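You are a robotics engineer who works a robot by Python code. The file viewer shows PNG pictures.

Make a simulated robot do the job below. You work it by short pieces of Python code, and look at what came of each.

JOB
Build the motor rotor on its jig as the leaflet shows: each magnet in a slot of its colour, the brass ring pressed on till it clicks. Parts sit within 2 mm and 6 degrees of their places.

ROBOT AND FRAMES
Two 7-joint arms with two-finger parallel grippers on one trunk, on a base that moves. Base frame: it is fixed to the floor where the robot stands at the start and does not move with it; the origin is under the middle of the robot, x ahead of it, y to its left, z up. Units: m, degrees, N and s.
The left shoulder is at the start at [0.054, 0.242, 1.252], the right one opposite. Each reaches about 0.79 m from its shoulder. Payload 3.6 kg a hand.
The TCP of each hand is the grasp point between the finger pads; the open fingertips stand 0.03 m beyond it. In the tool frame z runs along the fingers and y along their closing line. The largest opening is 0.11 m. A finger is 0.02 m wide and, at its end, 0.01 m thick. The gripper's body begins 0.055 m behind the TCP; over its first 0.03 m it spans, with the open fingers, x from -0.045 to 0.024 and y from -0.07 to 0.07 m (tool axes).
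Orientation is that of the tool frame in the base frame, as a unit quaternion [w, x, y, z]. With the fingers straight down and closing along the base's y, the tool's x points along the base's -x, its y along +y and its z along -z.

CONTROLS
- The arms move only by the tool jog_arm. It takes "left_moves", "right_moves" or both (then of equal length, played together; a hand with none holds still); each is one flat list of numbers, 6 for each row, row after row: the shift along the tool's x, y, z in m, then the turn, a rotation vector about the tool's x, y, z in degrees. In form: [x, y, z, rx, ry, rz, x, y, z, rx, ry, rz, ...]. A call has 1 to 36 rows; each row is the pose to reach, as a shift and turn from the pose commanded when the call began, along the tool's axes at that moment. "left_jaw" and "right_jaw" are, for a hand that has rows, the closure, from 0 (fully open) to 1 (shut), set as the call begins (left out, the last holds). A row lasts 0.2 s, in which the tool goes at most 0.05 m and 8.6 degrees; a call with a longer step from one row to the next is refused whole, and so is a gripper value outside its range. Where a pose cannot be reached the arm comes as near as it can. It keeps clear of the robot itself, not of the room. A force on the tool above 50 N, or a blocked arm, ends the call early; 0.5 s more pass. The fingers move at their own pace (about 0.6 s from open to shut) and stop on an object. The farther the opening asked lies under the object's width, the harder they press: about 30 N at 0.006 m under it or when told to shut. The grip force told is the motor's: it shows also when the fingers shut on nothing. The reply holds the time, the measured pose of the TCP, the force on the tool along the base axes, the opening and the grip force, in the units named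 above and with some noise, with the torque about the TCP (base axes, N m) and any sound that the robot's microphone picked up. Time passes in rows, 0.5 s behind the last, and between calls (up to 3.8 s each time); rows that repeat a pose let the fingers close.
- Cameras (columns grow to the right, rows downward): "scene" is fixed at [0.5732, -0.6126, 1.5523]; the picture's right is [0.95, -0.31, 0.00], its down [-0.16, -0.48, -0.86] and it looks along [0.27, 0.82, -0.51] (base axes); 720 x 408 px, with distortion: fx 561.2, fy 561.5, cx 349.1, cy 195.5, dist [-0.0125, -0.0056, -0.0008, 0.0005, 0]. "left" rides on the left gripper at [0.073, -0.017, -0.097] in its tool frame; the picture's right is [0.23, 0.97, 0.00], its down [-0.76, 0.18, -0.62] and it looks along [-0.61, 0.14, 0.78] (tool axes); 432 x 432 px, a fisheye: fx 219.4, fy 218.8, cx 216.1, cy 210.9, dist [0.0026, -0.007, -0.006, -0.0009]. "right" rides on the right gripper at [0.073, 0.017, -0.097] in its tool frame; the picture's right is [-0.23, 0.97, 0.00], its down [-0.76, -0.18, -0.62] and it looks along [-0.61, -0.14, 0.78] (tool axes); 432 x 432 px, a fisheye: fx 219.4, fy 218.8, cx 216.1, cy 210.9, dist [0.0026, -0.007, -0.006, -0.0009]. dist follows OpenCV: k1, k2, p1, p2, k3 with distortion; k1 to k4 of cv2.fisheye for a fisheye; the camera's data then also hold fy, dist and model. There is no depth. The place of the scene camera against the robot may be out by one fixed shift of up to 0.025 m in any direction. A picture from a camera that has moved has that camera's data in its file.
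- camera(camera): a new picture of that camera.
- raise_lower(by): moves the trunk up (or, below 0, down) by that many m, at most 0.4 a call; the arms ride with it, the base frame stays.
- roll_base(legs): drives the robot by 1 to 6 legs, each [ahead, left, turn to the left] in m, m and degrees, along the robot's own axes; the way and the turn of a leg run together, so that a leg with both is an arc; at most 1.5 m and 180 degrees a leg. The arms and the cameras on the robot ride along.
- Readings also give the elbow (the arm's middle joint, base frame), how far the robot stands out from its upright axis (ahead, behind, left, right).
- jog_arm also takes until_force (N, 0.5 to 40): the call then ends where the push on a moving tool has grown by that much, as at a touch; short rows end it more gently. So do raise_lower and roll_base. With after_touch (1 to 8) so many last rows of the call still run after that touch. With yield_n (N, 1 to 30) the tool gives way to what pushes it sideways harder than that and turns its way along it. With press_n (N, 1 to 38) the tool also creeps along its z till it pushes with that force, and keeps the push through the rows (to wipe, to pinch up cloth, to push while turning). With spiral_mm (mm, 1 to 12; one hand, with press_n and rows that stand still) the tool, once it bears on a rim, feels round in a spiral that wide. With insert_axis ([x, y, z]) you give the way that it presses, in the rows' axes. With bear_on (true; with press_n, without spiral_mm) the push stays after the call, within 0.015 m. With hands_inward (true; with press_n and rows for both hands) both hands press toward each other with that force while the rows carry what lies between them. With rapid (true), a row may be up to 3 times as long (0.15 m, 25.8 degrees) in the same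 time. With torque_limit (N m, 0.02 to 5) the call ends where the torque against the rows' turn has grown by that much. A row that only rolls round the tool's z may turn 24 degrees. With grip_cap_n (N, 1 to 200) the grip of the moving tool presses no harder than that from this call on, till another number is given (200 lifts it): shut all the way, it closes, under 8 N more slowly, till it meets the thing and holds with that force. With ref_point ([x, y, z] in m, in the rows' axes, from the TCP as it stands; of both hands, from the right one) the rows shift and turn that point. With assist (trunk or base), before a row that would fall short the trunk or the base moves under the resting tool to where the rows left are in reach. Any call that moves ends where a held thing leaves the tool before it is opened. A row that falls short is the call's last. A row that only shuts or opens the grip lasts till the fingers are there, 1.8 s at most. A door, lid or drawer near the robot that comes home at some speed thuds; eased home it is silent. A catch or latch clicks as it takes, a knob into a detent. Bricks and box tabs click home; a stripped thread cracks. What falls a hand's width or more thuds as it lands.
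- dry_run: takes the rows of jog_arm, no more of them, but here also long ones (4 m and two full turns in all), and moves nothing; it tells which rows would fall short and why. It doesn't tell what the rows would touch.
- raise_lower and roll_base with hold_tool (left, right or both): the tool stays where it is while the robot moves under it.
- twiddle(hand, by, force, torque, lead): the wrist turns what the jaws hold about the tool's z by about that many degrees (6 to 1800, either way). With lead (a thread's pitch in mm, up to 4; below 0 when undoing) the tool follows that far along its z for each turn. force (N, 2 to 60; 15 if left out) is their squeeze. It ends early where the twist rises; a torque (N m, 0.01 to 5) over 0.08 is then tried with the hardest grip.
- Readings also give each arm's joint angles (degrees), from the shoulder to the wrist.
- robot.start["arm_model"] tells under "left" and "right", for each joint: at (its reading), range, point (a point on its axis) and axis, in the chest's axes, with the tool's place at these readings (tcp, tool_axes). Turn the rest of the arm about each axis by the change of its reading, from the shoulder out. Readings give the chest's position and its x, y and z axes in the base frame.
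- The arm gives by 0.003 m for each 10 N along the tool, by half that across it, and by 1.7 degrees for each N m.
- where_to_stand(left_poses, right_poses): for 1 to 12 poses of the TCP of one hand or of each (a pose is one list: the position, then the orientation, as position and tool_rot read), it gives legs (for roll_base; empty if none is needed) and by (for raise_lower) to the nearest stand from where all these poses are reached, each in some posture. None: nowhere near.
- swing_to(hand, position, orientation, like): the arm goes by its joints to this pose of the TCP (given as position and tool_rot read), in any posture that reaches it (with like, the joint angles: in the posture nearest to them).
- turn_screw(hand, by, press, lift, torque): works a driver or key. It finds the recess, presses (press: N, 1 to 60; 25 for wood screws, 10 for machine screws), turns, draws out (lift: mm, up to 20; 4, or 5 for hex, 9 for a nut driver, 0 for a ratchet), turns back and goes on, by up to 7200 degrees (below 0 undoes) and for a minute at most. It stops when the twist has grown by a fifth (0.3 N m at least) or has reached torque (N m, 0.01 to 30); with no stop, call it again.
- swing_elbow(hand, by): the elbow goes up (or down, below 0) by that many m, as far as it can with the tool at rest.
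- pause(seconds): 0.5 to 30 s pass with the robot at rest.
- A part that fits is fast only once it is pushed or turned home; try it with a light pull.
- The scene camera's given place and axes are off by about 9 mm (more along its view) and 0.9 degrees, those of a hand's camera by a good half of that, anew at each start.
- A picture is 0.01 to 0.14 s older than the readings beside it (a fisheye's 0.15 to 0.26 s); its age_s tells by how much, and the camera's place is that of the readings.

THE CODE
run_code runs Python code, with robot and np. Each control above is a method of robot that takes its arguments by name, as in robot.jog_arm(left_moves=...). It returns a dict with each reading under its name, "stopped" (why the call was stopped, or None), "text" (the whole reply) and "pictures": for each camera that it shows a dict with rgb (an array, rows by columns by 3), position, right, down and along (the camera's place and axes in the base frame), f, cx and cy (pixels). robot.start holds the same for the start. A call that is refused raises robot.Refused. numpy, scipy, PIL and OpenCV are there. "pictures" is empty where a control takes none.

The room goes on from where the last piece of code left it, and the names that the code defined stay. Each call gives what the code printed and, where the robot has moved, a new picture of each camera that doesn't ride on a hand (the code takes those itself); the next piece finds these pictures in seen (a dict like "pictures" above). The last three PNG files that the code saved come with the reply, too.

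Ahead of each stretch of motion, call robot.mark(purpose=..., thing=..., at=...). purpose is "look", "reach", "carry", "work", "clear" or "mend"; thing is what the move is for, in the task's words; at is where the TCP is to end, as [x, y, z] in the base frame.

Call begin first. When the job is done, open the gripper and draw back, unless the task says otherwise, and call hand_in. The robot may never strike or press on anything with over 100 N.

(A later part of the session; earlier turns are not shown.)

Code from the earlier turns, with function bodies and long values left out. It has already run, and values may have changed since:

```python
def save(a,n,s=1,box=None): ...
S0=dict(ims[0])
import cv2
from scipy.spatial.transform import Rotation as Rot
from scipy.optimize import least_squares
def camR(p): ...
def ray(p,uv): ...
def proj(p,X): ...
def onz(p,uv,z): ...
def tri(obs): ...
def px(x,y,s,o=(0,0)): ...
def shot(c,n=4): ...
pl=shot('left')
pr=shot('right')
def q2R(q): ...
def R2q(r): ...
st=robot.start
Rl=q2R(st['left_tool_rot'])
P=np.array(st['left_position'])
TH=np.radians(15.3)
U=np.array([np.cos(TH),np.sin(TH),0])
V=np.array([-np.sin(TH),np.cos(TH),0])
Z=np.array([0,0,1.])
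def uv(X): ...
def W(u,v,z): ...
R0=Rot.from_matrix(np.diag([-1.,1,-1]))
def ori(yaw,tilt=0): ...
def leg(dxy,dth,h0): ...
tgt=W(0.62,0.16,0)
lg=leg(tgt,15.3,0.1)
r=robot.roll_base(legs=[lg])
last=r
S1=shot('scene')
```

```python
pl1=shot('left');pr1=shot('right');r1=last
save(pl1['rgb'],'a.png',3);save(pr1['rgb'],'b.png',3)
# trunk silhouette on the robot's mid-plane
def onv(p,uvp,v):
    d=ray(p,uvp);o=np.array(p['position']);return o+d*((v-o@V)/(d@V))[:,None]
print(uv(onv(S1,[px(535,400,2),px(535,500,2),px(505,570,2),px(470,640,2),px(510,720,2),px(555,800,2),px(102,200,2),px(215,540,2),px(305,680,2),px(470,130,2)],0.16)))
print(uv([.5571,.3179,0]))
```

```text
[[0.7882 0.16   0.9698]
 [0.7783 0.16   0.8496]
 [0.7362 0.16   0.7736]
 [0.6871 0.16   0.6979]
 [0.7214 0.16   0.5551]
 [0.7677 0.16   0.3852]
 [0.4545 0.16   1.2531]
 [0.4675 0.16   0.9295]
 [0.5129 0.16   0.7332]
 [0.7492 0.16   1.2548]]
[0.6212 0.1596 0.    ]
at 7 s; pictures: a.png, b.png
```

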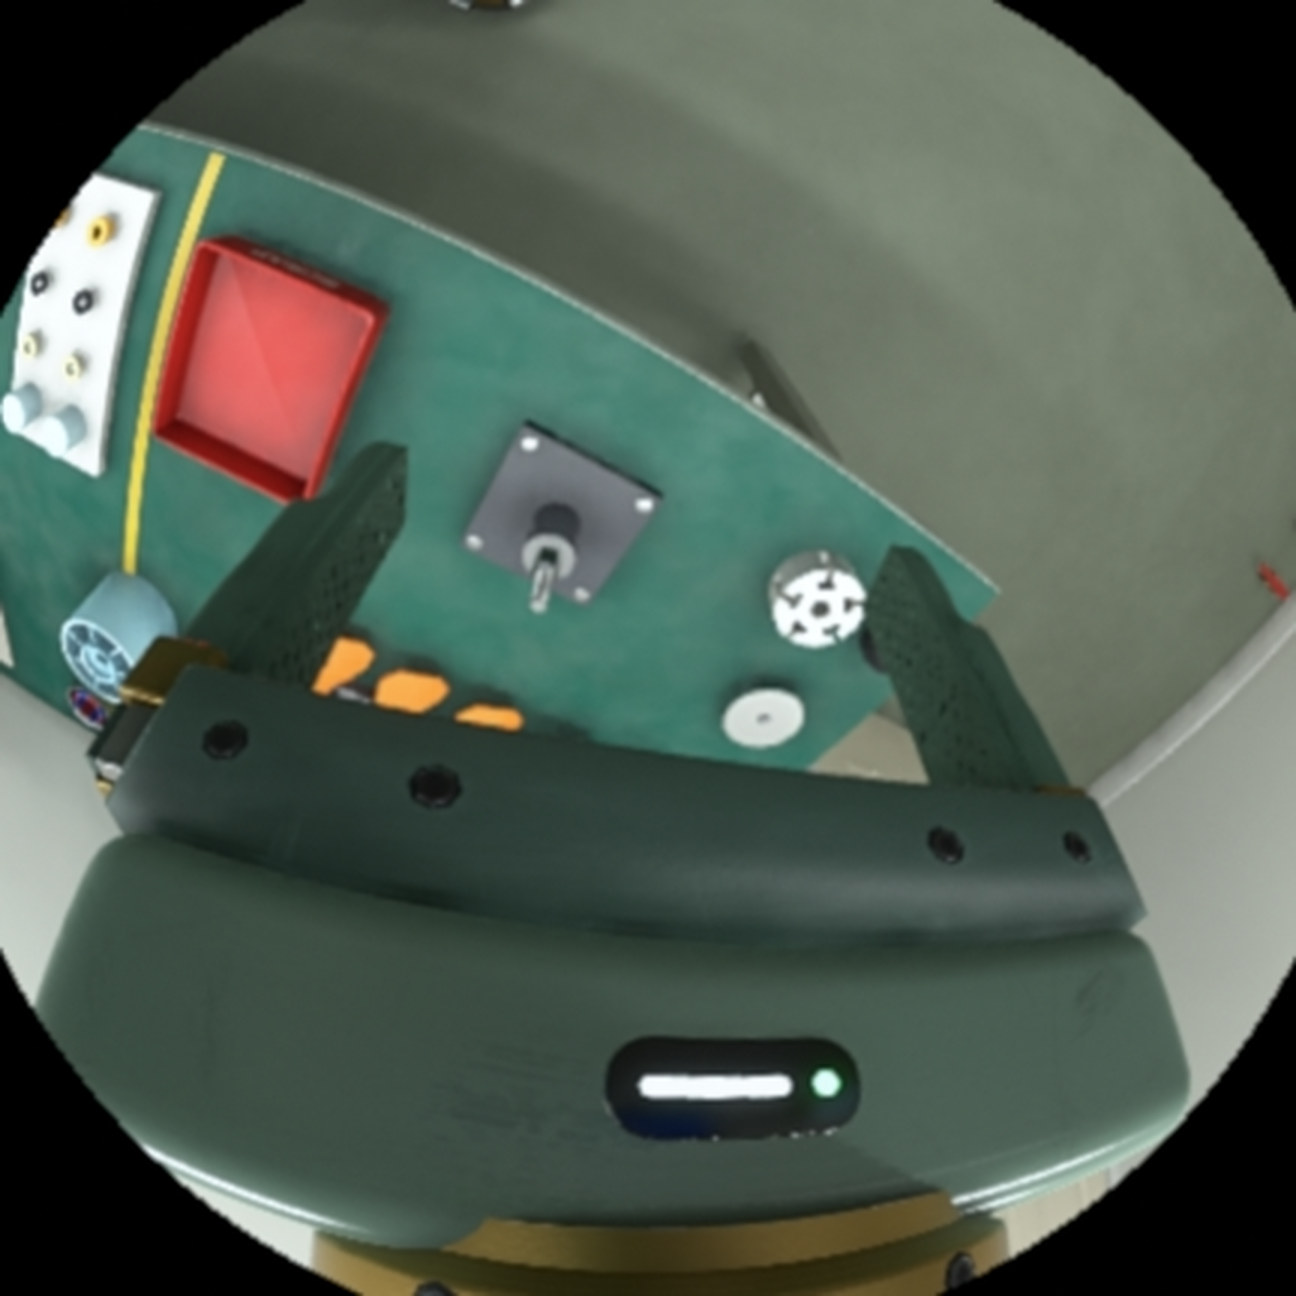

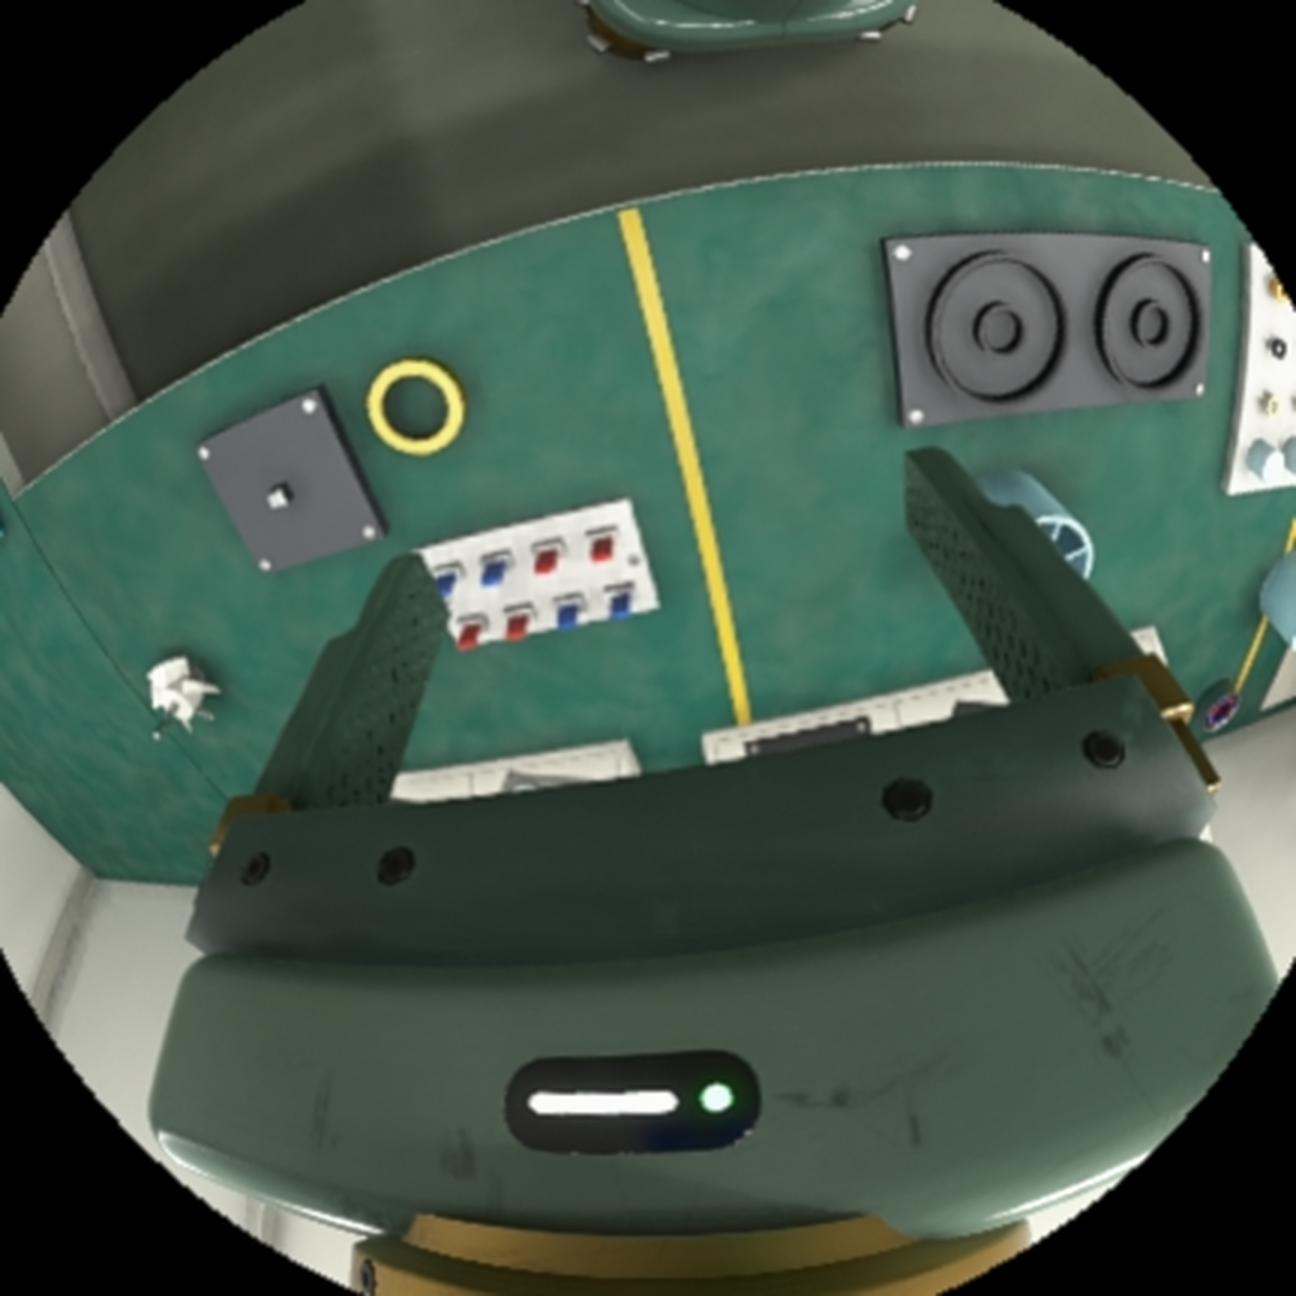

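```python
for i in range(3):
    r=robot.camera(camera='right');print(r.keys(),r['pictures']['right']['position'],r['pictures']['right']['along'])
for p,rr,h in ((pl,robot.start,'left'),(pl1,r1,'left'),(pr,robot.start,'right'),(pr1,r1,'right')):
    Rt=q2R(rr[h+'_tool_rot']);print(h,Rt.inv().apply(p['position']-rr[h+'_position']),(Rt.inv().as_matrix()@camR(p)).T.ravel())
print('core',uv(tri([(pl1,px(88,708,3)),(pr1,px(1221,712,3))])[0]))
for a,b in (((97,232),None),((30,346),(1270,405)),((39,284),(1277,349))):
    if b: 
        X,e=tri([(pl1,px(*a,3)),(pr1,px(*b,3))]);print(uv(X),e)
X,e=tri([(pr1,px(903,253,3)),(pr,px(528,511,10,(352,200)))]);print(uv(X),e)
X,e=tri([(pr1,px(1153,629,3)),(pr,px(763,650,10,(352,200)))]);print(uv(X),e)
for a,b in (((309,405),(270,537)),((204,454),(477,703)),((265,565),(650,594)),((370,532),(438,441))):
    X,e=tri([(pr1,px(*a,3)),(S0,px(*b,5,(460,240)))]);print(uv(X),e)
```

```text
dict_keys(['stopped', 'text', 'taken', 'pictures']) [0.9951 0.2049 1.1681] [ 0.621   0.0232 -0.7835]
dict_keys(['stopped', 'text', 'taken', 'pictures']) [0.9951 0.2049 1.1681] [ 0.621   0.0232 -0.7835]
dict_keys(['stopped', 'text', 'taken', 'pictures']) [0.9951 0.2049 1.1681] [ 0.621   0.0232 -0.7835]
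left [ 0.0731 -0.0182 -0.097 ] [ 0.2266  0.974   0.0012 -0.7612  0.1778 -0.6237 -0.6077  0.1405  0.7817]
left [ 0.0743 -0.0173 -0.0987] [ 0.228   0.9737  0.0007 -0.7612  0.1787 -0.6234 -0.6071  0.1416  0.7819]
right [ 0.0745  0.0189 -0.0985] [-0.2287  0.9735  0.0011 -0.7602 -0.1779 -0.6249 -0.6081 -0.1438  0.7807]
right [ 0.0733  0.0173 -0.0975] [-0.2269  0.9739  0.0018 -0.7621 -0.1764 -0.623  -0.6064 -0.1427  0.7822]
core [1.534  0.4526 0.8191]
[1.1764 0.3785 0.82  ] [array([ 0.6, -1.5]), array([0.4, 1.4])]
[1.1291 0.3781 0.8212] [array([ 0.6, -1.4]), array([0.3, 1.3])]
[1.0667 0.0623 0.8065] [array([-0.6,  0.2]), array([ 0.2, -0.1])]
[1.4004 0.3145 0.7932] [array([ 0.2, -0. ]), array([-0.1,  0. ])]
[ 1.0629 -0.292   0.7953] [array([ 1.5, -6.1]), array([ 6.2, -2.2])]
[ 1.0626 -0.3863  0.799 ] [array([ 1.2, -6.3]), array([ 7.2, -3.2])]
[ 1.1579 -0.3854  0.7975] [array([ 0.8, -6.3]), array([ 6.7, -4.2])]
[ 1.1588 -0.2903  0.7942] [array([ 1.1, -6.6]), array([ 6.3, -3.5])]
at 7 s; pictures: none, as the robot has not moved
```

```python
def adj(p,x):
    q=dict(p);Rc=camR(p);q['position']=np.array(p['position'])+Rc@x[:3]
    Rn=Rc@Rot.from_rotvec(x[3:6]).as_matrix();q['right'],q['down'],q['along']=Rn.T;return q
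P={'S':(S0,'S'),'l0':(pl,'L'),'r0':(pr,'R'),'l1':(pl1,'L'),'r1':(pr1,'R')}
B=lambda x,y:px(x,y,5,(460,240));C=lambda x,y:px(x,y,4,(200,80));F=lambda x,y:px(x,y,2.5);T3=lambda x,y:px(x,y,3)
obs={'j1':{'r1':T3(309,405),'S':B(270,537)},'j2':{'r1':T3(204,454),'S':B(477,703)},'j3':{'r1':T3(265,565),'S':B(650,594)},'j4':{'r1':T3(370,532),'S':B(438,441)},
'peg':{'r1':T3(277,498),'S':B(464,543)},'ring':{'r1':T3(416,407),'S':B(190,418)},
'y1':{'r1':T3(628,210),'S':F(1050,750),'l0':px(142,346,10,(0,200))},'y2':{'l1':T3(217,154),'S':C(354,427)},
'rk1':{'r1':T3(629,500),'S':B(163,203),'l0':px(212,620,10,(0,200))},
'lj1':{'r1':T3(903,253),'r0':px(528,511,10,(352,200)),'S':C(785,700)},'lj2':{'r1':T3(916,416),'S':C(918,646)},'lj3':{'r1':T3(1206,256),'S':C(563,520)},'lj4':{'r1':T3(1200,389),'S':C(688,479)},
'lf':{'r1':T3(1153,629),'r0':px(763,650,10,(352,200)),'S':F(1087,449)},
'b1':{'l1':T3(30,346),'r1':T3(1270,405),'S':C(628,408)},'b2':{'l1':T3(39,284),'r1':T3(1277,349),'S':C(571,425)},
'core':{'l1':T3(88,708),'r1':T3(1221,712),'S':px(683,449,10,(370,100))},'blue1':{'l1':T3(100,660),'S':px(207,370,10,(370,100))},
'disc':{'l1':T3(764,718),'S':C(265,137)},'hub':{'l1':T3(820,608),'S':C(177,165)},'corner':{'l1':T3(998,591),'S':C(48,163)},
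'leg':{'l0':F(682,478),'S':F(622,742),'l1':T3(748,340)}}
names=list(obs)
def res(x):
    c={'S':x[:6],'L':x[6:12],'R':x[12:18]};out=[x[:3]/.015,x[3:6]/.01,x[6:9]/.003,x[9:12]/.005,x[12:15]/.003,x[15:18]/.005]
    Q={k:adj(p,c[t]) for k,(p,t) in P.items()}
    for i,n in enumerate(names):
        for k,u_ in obs[n].items(): out.append((proj(Q[k],x[18+3*i:21+3*i])[0]-u_)/(.6 if n!='leg' else 2))
    return np.concatenate(out)
x0=np.r_[np.zeros(18),np.concatenate([tri([(P[k][0],u_) for k,u_ in obs[n].items()])[0] for n in names])]
s=least_squares(res,x0,loss='soft_l1');print(s.cost,s.x[:18].reshape(3,6))
CAL={'scene':s.x[:6],'left':s.x[6:12],'right':s.x[12:18]}
for i,n in enumerate(names): print(n,uv(s.x[18+3*i:21+3*i]))
Sa=adj(S0,CAL['scene'])
zt=0.79
for n,p,z in [('lf_prop',(945,355),zt),('lf_propfoot',(1065,335),zt),('back',(1060,322),zt),('back2',(1490,545),zt),('lf2',(1395,622),zt),('lanlf',(1445,660),zt),('edge',(720,470),zt),('edge',(1350,1018),zt),('top',(1204,207),1.05),('top',(1057,149),1.05),('top',(1612,361),1.05),('imp',(1645,765),.87)]:
    print(n,uv(onz(Sa,F(*p),z)))
print(uv(onz(adj(pr1,CAL['right']),[T3(15,500)],zt)))
```

```text
8.092856539940737 [[ 0.0097 -0.0125 -0.0117  0.0094  0.0021 -0.0097]
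 [ 0.0024 -0.0015  0.0008 -0.002  -0.0008  0.0044]
 [-0.0004  0.0015 -0.0001  0.0001  0.0034  0.0018]]
j1 [ 1.0715 -0.2887  0.8132]
j2 [ 1.0723 -0.3829  0.8136]
j3 [ 1.1669 -0.383   0.8123]
j4 [ 1.1661 -0.2879  0.8119]
peg [ 1.1194 -0.3354  0.8232]
ring [ 1.0971 -0.2244  0.8087]
y1 [ 1.0215 -0.0782  0.7976]
y2 [1.0168 0.4936 0.8016]
rk1 [ 1.1921 -0.1185  0.8027]
lj1 [1.0674 0.0633 0.8096]
lj2 [1.1667 0.0632 0.8099]
lj3 [1.0656 0.2986 0.8099]
lj4 [1.1658 0.2998 0.8085]
lf [1.4004 0.3138 0.7965]
b1 [1.1746 0.3824 0.8209]
b2 [1.1275 0.3823 0.8216]
core [1.5326 0.4533 0.82  ]
blue1 [1.3807 0.507  0.8623]
disc [1.1832 0.9784 0.8191]
hub [1.0821 0.9396 0.8282]
corner [1.0083 1.0552 0.806 ]
leg [1.0643 1.0149 0.0112]
lf_prop [[1.4212 0.6249 0.79  ]]
lf_propfoot [[1.6003 0.5907 0.79  ]]
back [[1.6237 0.6294 0.79  ]]
back2 [[ 1.6269 -0.0684  0.79  ]]
lf2 [[ 1.428  -0.1063  0.79  ]]
lanlf [[ 1.4176 -0.1716  0.79  ]]
edge [[1.0205 0.5058 0.79  ]]
edge [[ 1.024  -0.3955  0.79  ]]
top [[1.5699 0.339  1.05  ]]
top [[1.5733 0.6055 1.05  ]]
top [[ 1.5783 -0.1613  1.05  ]]
imp [[ 1.3301 -0.3976  0.87  ]]
[[ 1.0238 -0.6638  0.79  ]]
at 7 s; pictures: none, as the robot has not moved
```

```python
robot.mark(purpose='reach',thing='rotor core',at=[0.770,1.003,1.049])
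r=robot.raise_lower(by=-0.16,hold_tool='both');print(r['text']);last=r
S2=shot('scene',2);save(S2['rgb'],'a.png',2)
```

```text
clock: 10.2
left_position: [0.7706, 1.0028, 1.0487]
left_tool_rot: [0.0, -0.301, 0.954, 0.001]
left_ft_force: [-0.5, 0.2, -0.5]
left_torque: [-0.02, 0.03, 0.03]
left_opening: 0.11
left_grasp_force: 0.2
left_joint angles: [46.1, 89.6, -9.1, 85.7, 150.8, -151.6, 78.1]
left_elbow: [0.5307, 0.881, 1.1205]
left hand out of reach, approached as far as the arm can: row 1
right_position: [1.0703, 0.2076, 1.0709]
right_tool_rot: [-0.001, -0.133, 0.991, 0.0]
right_ft_force: [0.5, -0.6, 0.2]
right_torque: [0.02, -0.02, 0.01]
right_opening: 0.1099
right_grasp_force: 0.0
right_joint angles: [119.3, 51.6, -82.8, 109.3, -122.3, 133.5, -168.7]
right_elbow: [0.9782, -0.0534, 1.179]
trunk travel left (down, up): [-0.226, 0.537]
robot x, y, heading: [0.557, 0.3178, 15.5]
stands out: [0.519, 0.309, 0.674, 0.536]
chest position: [0.635, 0.3386, 1.1159]
chest axes: [[0.9405, 0.26, -0.219], [-0.2665, 0.9638, -0.0002], [0.211, 0.0585, 0.9757]]
at 10 s; pictures: scene, a.png
```

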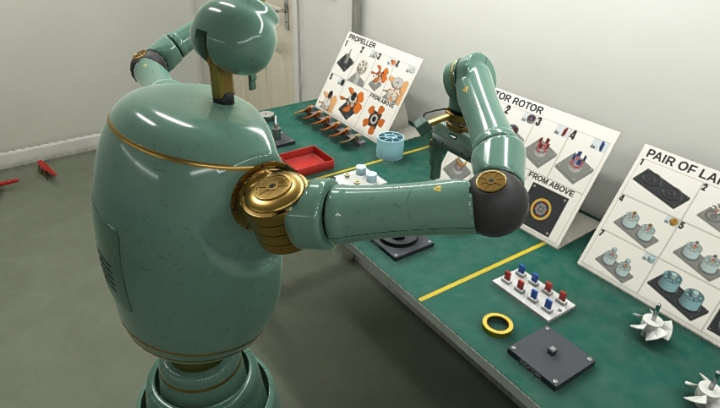

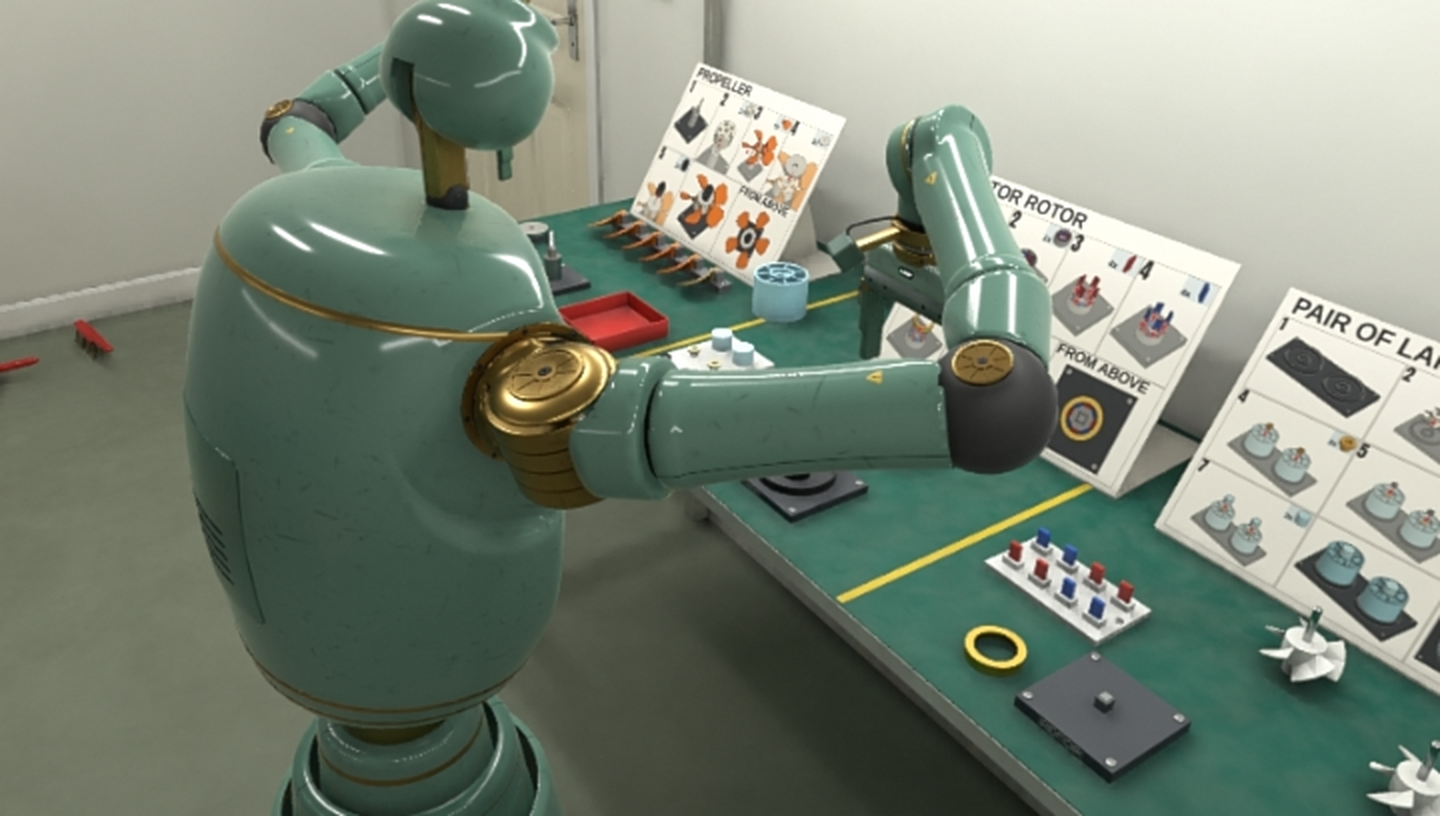

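```python
from scipy.spatial.transform import Slerp
S2a=adj(S2,CAL['scene'])
for v_ in (0.06,0.16): print(uv(onv(S2a,[px(562,520,2),px(560,590,2),px(530,670,2),px(530,740,2),px(550,300,2)],v_)))
AM=robot.start['arm_model']
def fk(h,q,r):
    m=AM[h];Rr=np.eye(3);t=np.zeros(3);pts=[]
    for i in range(7):
        p=np.array(m['point'][i]);a=np.array(m['axis'][i]);a/=np.linalg.norm(a);pts.append(Rr@p+t)
        Ri=Rot.from_rotvec(a*np.radians(q[i]-m['at'][i])).as_matrix()
        t=t+Rr@(p-Ri@p);Rr=Rr@Ri
    Cm=np.array(r['chest axes']).T;c=np.array(r['chest position'])
    return c+Cm@(Rr@m['tcp']+t),Rot.from_matrix(Cm@Rr@np.array(m['tool_axes']).T),c+np.array(pts)@Cm.T
def ik(h,Pt,Rt,q0,r):
    lo,hi=np.array(AM[h]['range']).T
    def f(q):
        p,R_,_=fk(h,q,r);return np.r_[(p-Pt)*1000,np.degrees((R_*Rt.inv()).as_rotvec())*3,(q-q0)*.01]
    s=least_squares(f,np.clip(q0,lo+.1,hi-.1),bounds=(lo,hi));return s.x,np.abs(s.fun[:6]).max()
print(fk('left',last['left_joint angles'],last)[0])
rr=dict(last);rr['chest position']=np.array(last['chest position'])+W(0.16,0.04,0)
for tilt in (15,20,25):
  for Pt in (W(1.49,.453,.93),W(1.533-.028*np.sin(np.radians(tilt)),.453,.836)):
    print(tilt,ik('left',Pt,ori(15.3,tilt),np.array(last['left_joint angles']),rr))
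CMD={}
def sync(r,h='left'): CMD[h]=(np.array(r[h+'_position']),q2R(r[h+'_tool_rot']))
def plan(h,wps,v=0.045,w=8.0,blend=0.03,ease=2.0):
    P0,Q0=CMD[h];Ps=[P0]+[np.array(p,float) for p,_ in wps];Qs=[Q0]
    for _,q in wps: Qs.append(Qs[-1] if q is None else q)
    X=[np.r_[P0,0.]];A=[0.]
    for i in range(1,len(Ps)):
        A.append(A[-1]+np.degrees((Qs[i]*Qs[i-1].inv()).magnitude())+1e-6);X.append(np.r_[Ps[i],A[-1]])
    D=[X[0]]
    for i in range(1,len(X)):
        if i<len(X)-1:
            l0=np.linalg.norm((X[i]-X[i-1])[:3])+1e-9;l1=np.linalg.norm((X[i+1]-X[i])[:3])+1e-9
            a=X[i]+(X[i-1]-X[i])*min(.5,blend/l0);b=X[i]+(X[i+1]-X[i])*min(.5,blend/l1)
            D+=list(np.linspace(D[-1],a,40)[1:])
            D+=[(1-t)**2*a+2*t*(1-t)*X[i]+t*t*b for t in np.linspace(0,1,30)[1:]]
        else: D+=list(np.linspace(D[-1],X[i],40)[1:])
    D=np.array(D);d=np.diff(D,axis=0)
    c=np.r_[0,np.cumsum(np.maximum(np.linalg.norm(d[:,:3],axis=1)/v,np.abs(d[:,3])/w)+1e-9)]
    n=1
    while True:
        k=np.arange(n)+.5;sp=np.minimum(1,np.minimum(k+.3,n-k+.1)/ease)
        if sp.sum()>=c[-1]: break
        n+=1
    s=np.cumsum(sp)/sp.sum()*c[-1]
    Y=np.stack([np.interp(s,c,D[:,j]) for j in range(4)],1)
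    sl=Slerp(A,Rot.concatenate(Qs));Rs=sl(np.clip(Y[:,3],0,A[-1]))
    rows=np.c_[Q0.inv().apply(Y[:,:3]-P0),np.degrees((Q0.inv()*Rs).as_rotvec())]
    return rows,(Ps[-1],Qs[-1])
LOG=[]
def brief(r,h='left'):
    e=(q2R(r[h+'_tool_rot'])*CMD[h][1].inv()).as_rotvec()
    extra=[l for l in r['text'].split('\n') if not l.startswith(('left_','right_','clock','trunk t','robot x','stands','chest'))]
    print('t',r['clock'],'uvz',uv(r[h+'_position']),'err mm',(uv(np.array(r[h+'_position'])-CMD[h][0])*1000).round(1),'deg',np.degrees(uv(e)).round(2),'F',uv(r[h+'_ft_force']).round(1),'open',r[h+'_opening'],r[h+'_grasp_force'],'q',r[h+'_joint angles'],r['stopped'],extra)
def go(wps,h='left',opening=None,v=0.045,w=8.0,blend=0.03,ease=2.0,hold=0,dry=False,**kw):
    global last
    rows,end=plan(h,wps,v,w,blend,ease)
    if hold: rows=np.r_[rows,np.repeat(rows[-1:],hold,0)]
    a={h+'_moves':[float(x) for x in rows.ravel()]}
    if dry: print(len(rows),robot.dry_run(**a)['text']);return
    if opening is not None: a[h+'_jaw']=float(np.clip(1-opening/0.11,0,1))
    r=robot.jog_arm(**a,**kw);last=r;CMD[h]=end;LOG.append((end,{k:v for k,v in r.items() if k!='pictures'}));brief(r,h)
    return r
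def mark(p,t,at): robot.mark(purpose=p,thing=t,at=[float(x) for x in at])
```

```text
[[0.7762 0.06   0.9123]
 [0.769  0.06   0.8277]
 [0.7291 0.06   0.7393]
 [0.7218 0.06   0.6414]
 [0.7782 0.06   1.1484]]
[[0.823  0.16   0.8313]
 [0.8149 0.16   0.7363]
 [0.77   0.16   0.6369]
 [0.7619 0.16   0.527 ]
 [0.8251 0.16   1.0966]]
[0.7698 1.0026 1.0493]
15 (array([  84.3915,   19.8389,  -43.8992,   54.1873,   84.6513, -116.323 ,   58.0621]), np.float64(0.0065242616011929044))
15 (array([ 91.1746,   6.1497, -62.7786,  11.9909,  84.5168, -81.6348,  28.051 ]), np.float64(0.4111885885021266))
20 (array([  81.0099,   22.3047,  -42.7432,   61.7581,   80.9694, -112.9282,   58.8535]), np.float64(0.005251957058138856))
20 (array([ 82.3078,  15.801 , -53.2148,  37.8475,  73.7944, -86.3219,  40.6374]), np.float64(0.011254941388649797))
25 (array([  77.9274,   24.4645,  -41.9477,   68.1682,   76.8798, -108.8454,   59.0754]), np.float64(0.0044465818676009405))
25 (array([ 77.4234,  19.626 , -50.3688,  48.9471,  68.5265, -84.8406,  44.5371]), np.float64(0.007334679178017112))
at 10 s; pictures: none, as the robot has not moved
```

```python
pre=W(1.49,.453,.925)
mark('reach','rotor core',pre)
r=robot.roll_base(legs=[[0.155,0.035,0]]);last=r;print(r['text'])
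sync(r)
if r['stopped'] is None:
    wp=[(W(1.36,.50,1.0),ori(18,14)),(pre,ori(15.3,20))]
    go(wp,dry=True,blend=0.1)
```

```text
clock: 13.0
left_position: [0.9105, 1.0776, 1.0476]
left_tool_rot: [-0.001, -0.301, 0.954, 0.001]
left_ft_force: [0.8, 0.3, -0.5]
left_torque: [0.03, -0.04, 0.02]
left_opening: 0.11
left_grasp_force: 0.1
left_joint angles: [46.1, 89.6, -9.1, 85.7, 150.8, -151.6, 78.1]
left_elbow: [0.6693, 0.9587, 1.1194]
right_position: [1.2113, 0.282, 1.0726]
right_tool_rot: [-0.001, -0.133, 0.991, 0.0]
right_ft_force: [0.4, -0.4, -0.5]
right_torque: [0.0, 0.01, 0.0]
right_opening: 0.1099
right_grasp_force: 0.1
right_joint angles: [119.2, 51.5, -82.8, 109.1, -122.4, 133.5, -168.7]
right_elbow: [1.1174, 0.0227, 1.1779]
trunk travel left (down, up): [-0.229, 0.534]
robot x, y, heading: [0.7008, 0.3921, 15.3]
stands out: [0.52, 0.29, 0.674, 0.535]
chest position: [0.7736, 0.4128, 1.1158]
chest axes: [[0.9406, 0.2595, -0.2191], [-0.266, 0.964, -0.0003], [0.2111, 0.0586, 0.9757]]
13 every row is in reach
at 13 s; pictures: scene
```

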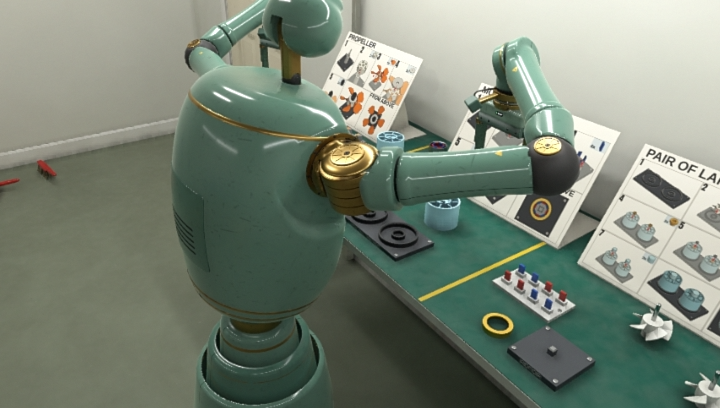

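```python
pl2=shot('left');pr2=shot('right');r2=last
r=go(wp,blend=0.1,opening=0.088)
pl3=shot('left',8);r3=r;save(pl3['rgb'],'a.png',3);save(pr2['rgb'],'b.png',3);save(pl2['rgb'],'c.png',3)
```

```text
t 16.1 uvz [1.4884 0.4524 0.9275] err mm [-1.6 -0.6  2.5] deg [-0.04 -0.21 -0.02] F [ 0.8 -0.4  0.8] open 0.0877 0.1 q [80.1, 20.7, -38.7, 60.1, 77.6, -113.5, 56.6] None ["left joints allow a turn about the tool's z of: [230.0, -120.0]"]
at 16 s; pictures: scene, a.png, b.png, c.png
```

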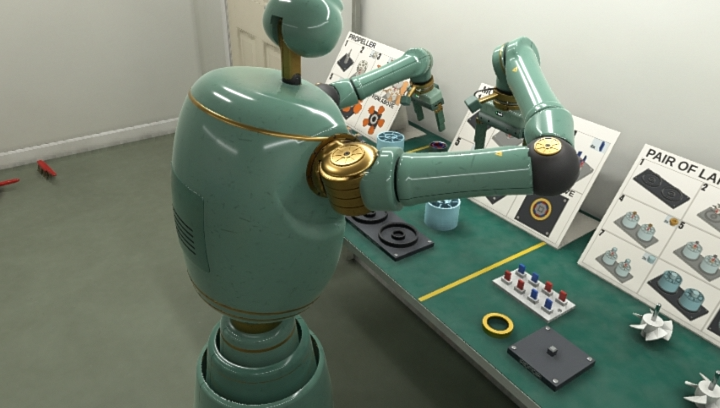

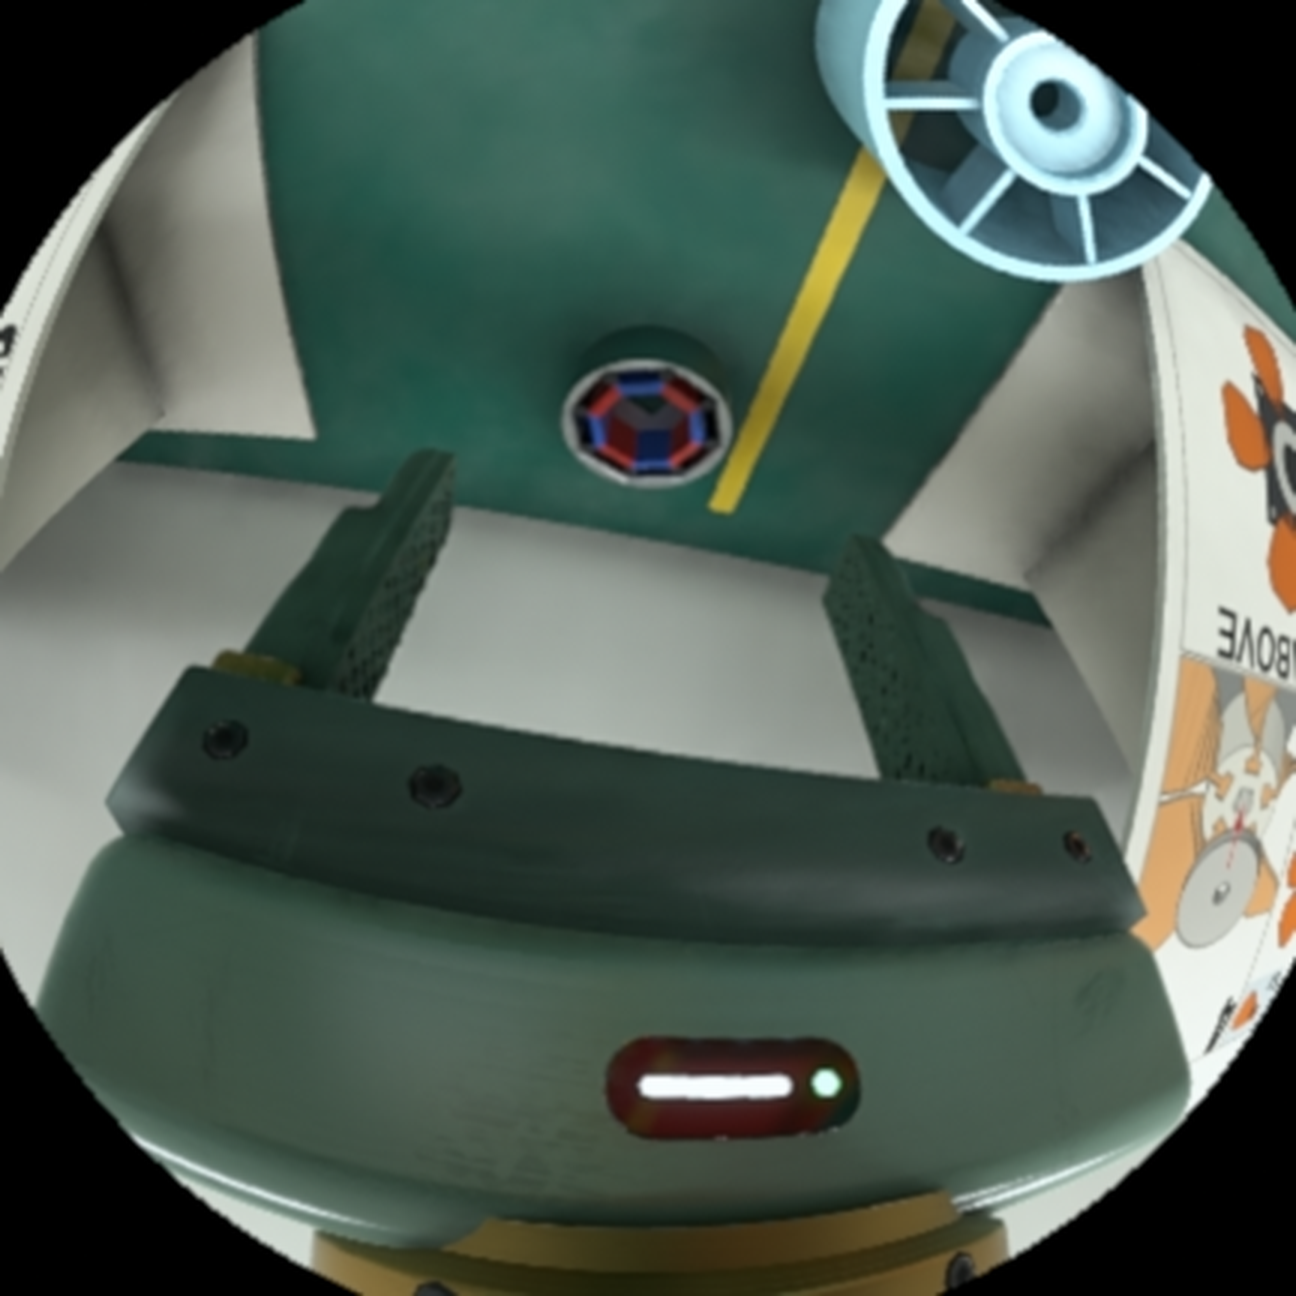

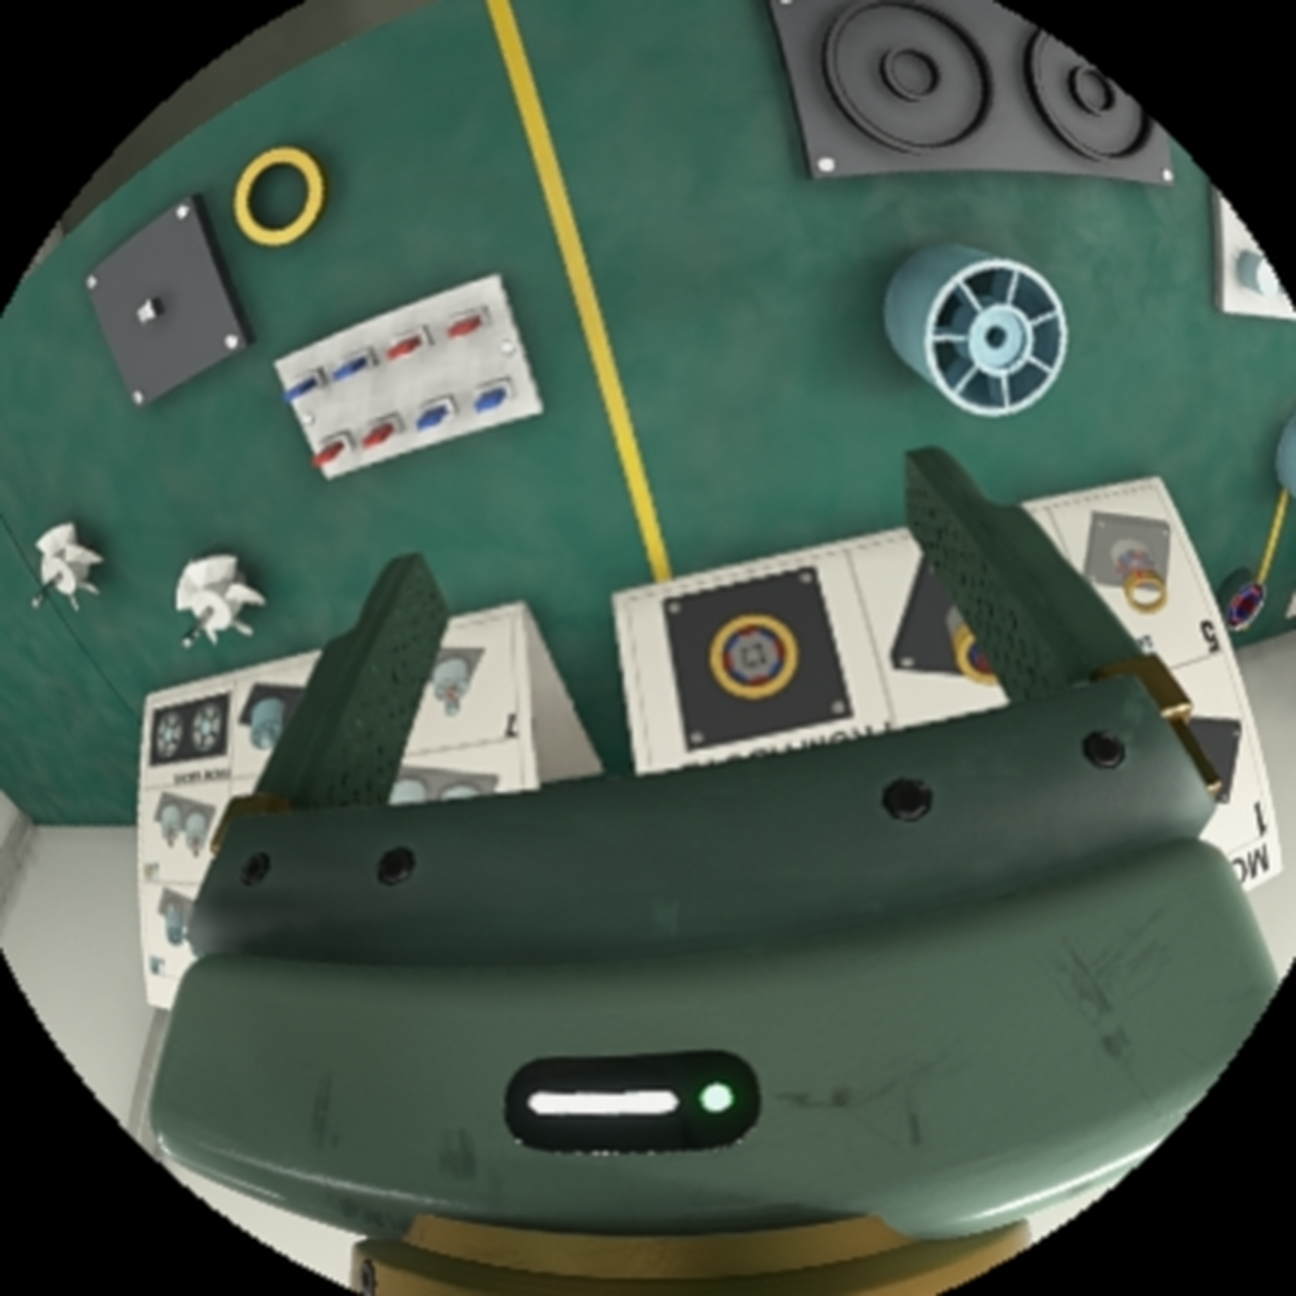

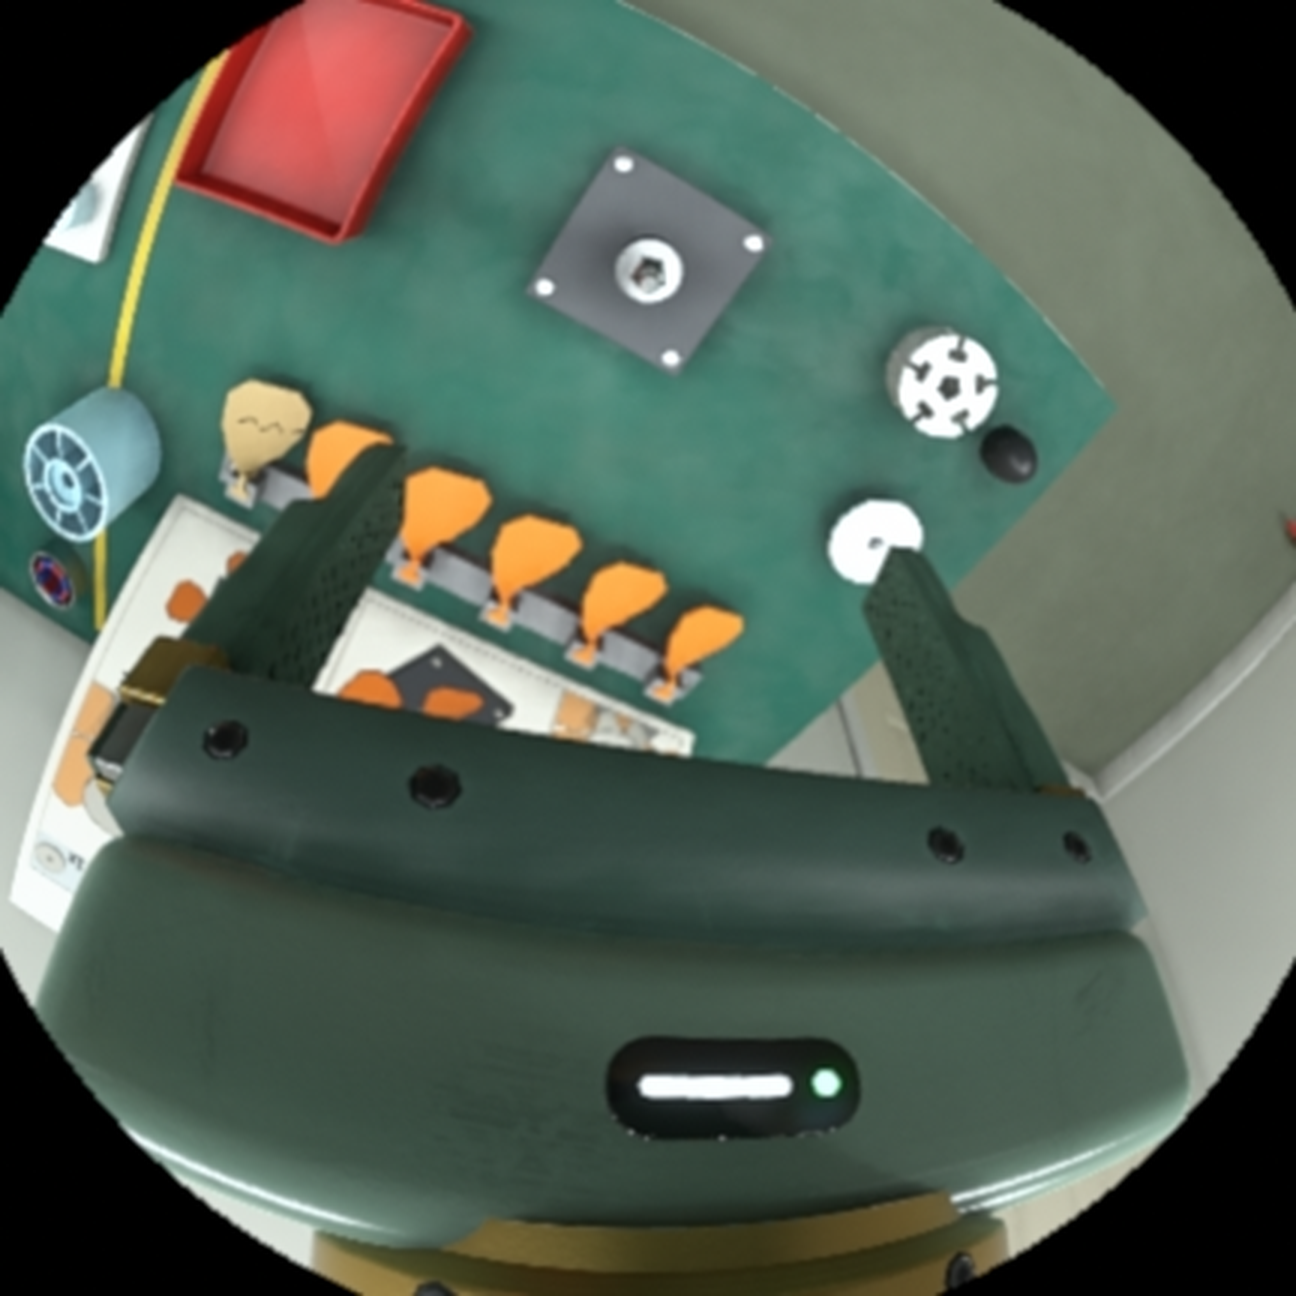

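```python
def crop(p,c,half,s,gain=1.,gam=1.,pts=None,grid=True):
    x0=int(round(c[0]-half));y0=int(round(c[1]-half));n=2*half
    a=np.pad(np.asarray(p['rgb'],np.float32),((300,300),(300,300),(0,0)))[y0+300:y0+300+n,x0+300:x0+300+n]
    a=cv2.resize(a,None,fx=s,fy=s,interpolation=cv2.INTER_CUBIC)
    a=np.ascontiguousarray((255*np.clip(a*gain/255,0,1)**gam).astype(np.uint8))
    f=lambda q:((np.array(q)-[x0,y0]+.5)*s-.5)
    if grid:
        for x in range((x0//10+1)*10,x0+n,10):
            X=int(f([x,0])[0]);cv2.line(a,(X,0),(X,8),(255,255,0),1);cv2.putText(a,str(x),(X-12,20),0,.4,(255,255,0),1)
        for y in range((y0//10+1)*10,y0+n,10):
            Y=int(f([0,y])[1]);cv2.line(a,(0,Y),(8,Y),(255,255,0),1);cv2.putText(a,str(y),(10,Y+4),0,.4,(255,255,0),1)
    for item in (pts or []):
        q,col=item[:2];q=f(q).reshape(-1,2)
        if len(q)>1: cv2.polylines(a,[(q*16).astype(np.int32)],False,col,1,cv2.LINE_AA,4)
        else: cv2.circle(a,tuple((q[0]*16).astype(int)),40,col,1,cv2.LINE_AA,4)
    return a
def ortho(p,c,half,res=1e-4,gain=1.,gam=1.):
    # c in bench coords; picture: up=+u, left=+v
    n=int(round(2*half/res));g=half-(np.arange(n)+.5)*res
    uu,vv=np.meshgrid(c[0]+g,c[1]+g,indexing='ij')
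    X=uu[...,None]*U+vv[...,None]*V+c[2]*Z
    m=proj(p,X.reshape(-1,3)).reshape(n,n,2).astype(np.float32)
    a=cv2.remap(np.asarray(p['rgb'],np.float32),m[...,0],m[...,1],cv2.INTER_CUBIC)
    return np.ascontiguousarray((255*np.clip(a*gain/255,0,1)**gam).astype(np.uint8))
NOM={'left':dict(position=np.array([0.0733,-0.0172,-0.0972]),right=np.array([0.2275,0.9738,0]),down=np.array([-0.7612,0.178,-0.6236]),along=np.array([-0.6073,0.1418,0.7818]))}
def toolcam(p,x=None):
    q=dict(p);q.update(NOM['left']);return adj(q,CAL['left'] if x is None else x)
def fing(op):
    out=[]
    for sg in (-1,1):
        y=sg*op/2;out.append(np.array([[.01,y,0],[.01,y,.03],[-.01,y,.03],[-.01,y,0]]));out.append(np.array([[.01,y,.03],[.01,y+sg*.01,.03],[.01,y+sg*.01,.0]]))
    return out
ims=[]
for p,op in ((pl2,.11),(pl3,.0877)):
    t=toolcam(p);ov=[(proj(t,f),(255,0,0)) for f in fing(op)]
    ims.append(np.hstack([crop(p,proj(t,[0,sg*op/2,.02])[0],25,12,1.6,.8,ov) for sg in(-1,1)]))
save(np.vstack(ims),'a.png')
save(np.hstack([crop(pl3,(216,138),40,10,1.3,.7),ortho(adj(pl3,CAL['left']),(1.533,.453,.82),.04,gain=1.3,gam=.7)]),'b.png')
save(crop(pr2,(251,219),35,14),'c.png')
```

```text
at 16 s; pictures: a.png, b.png, c.png
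```

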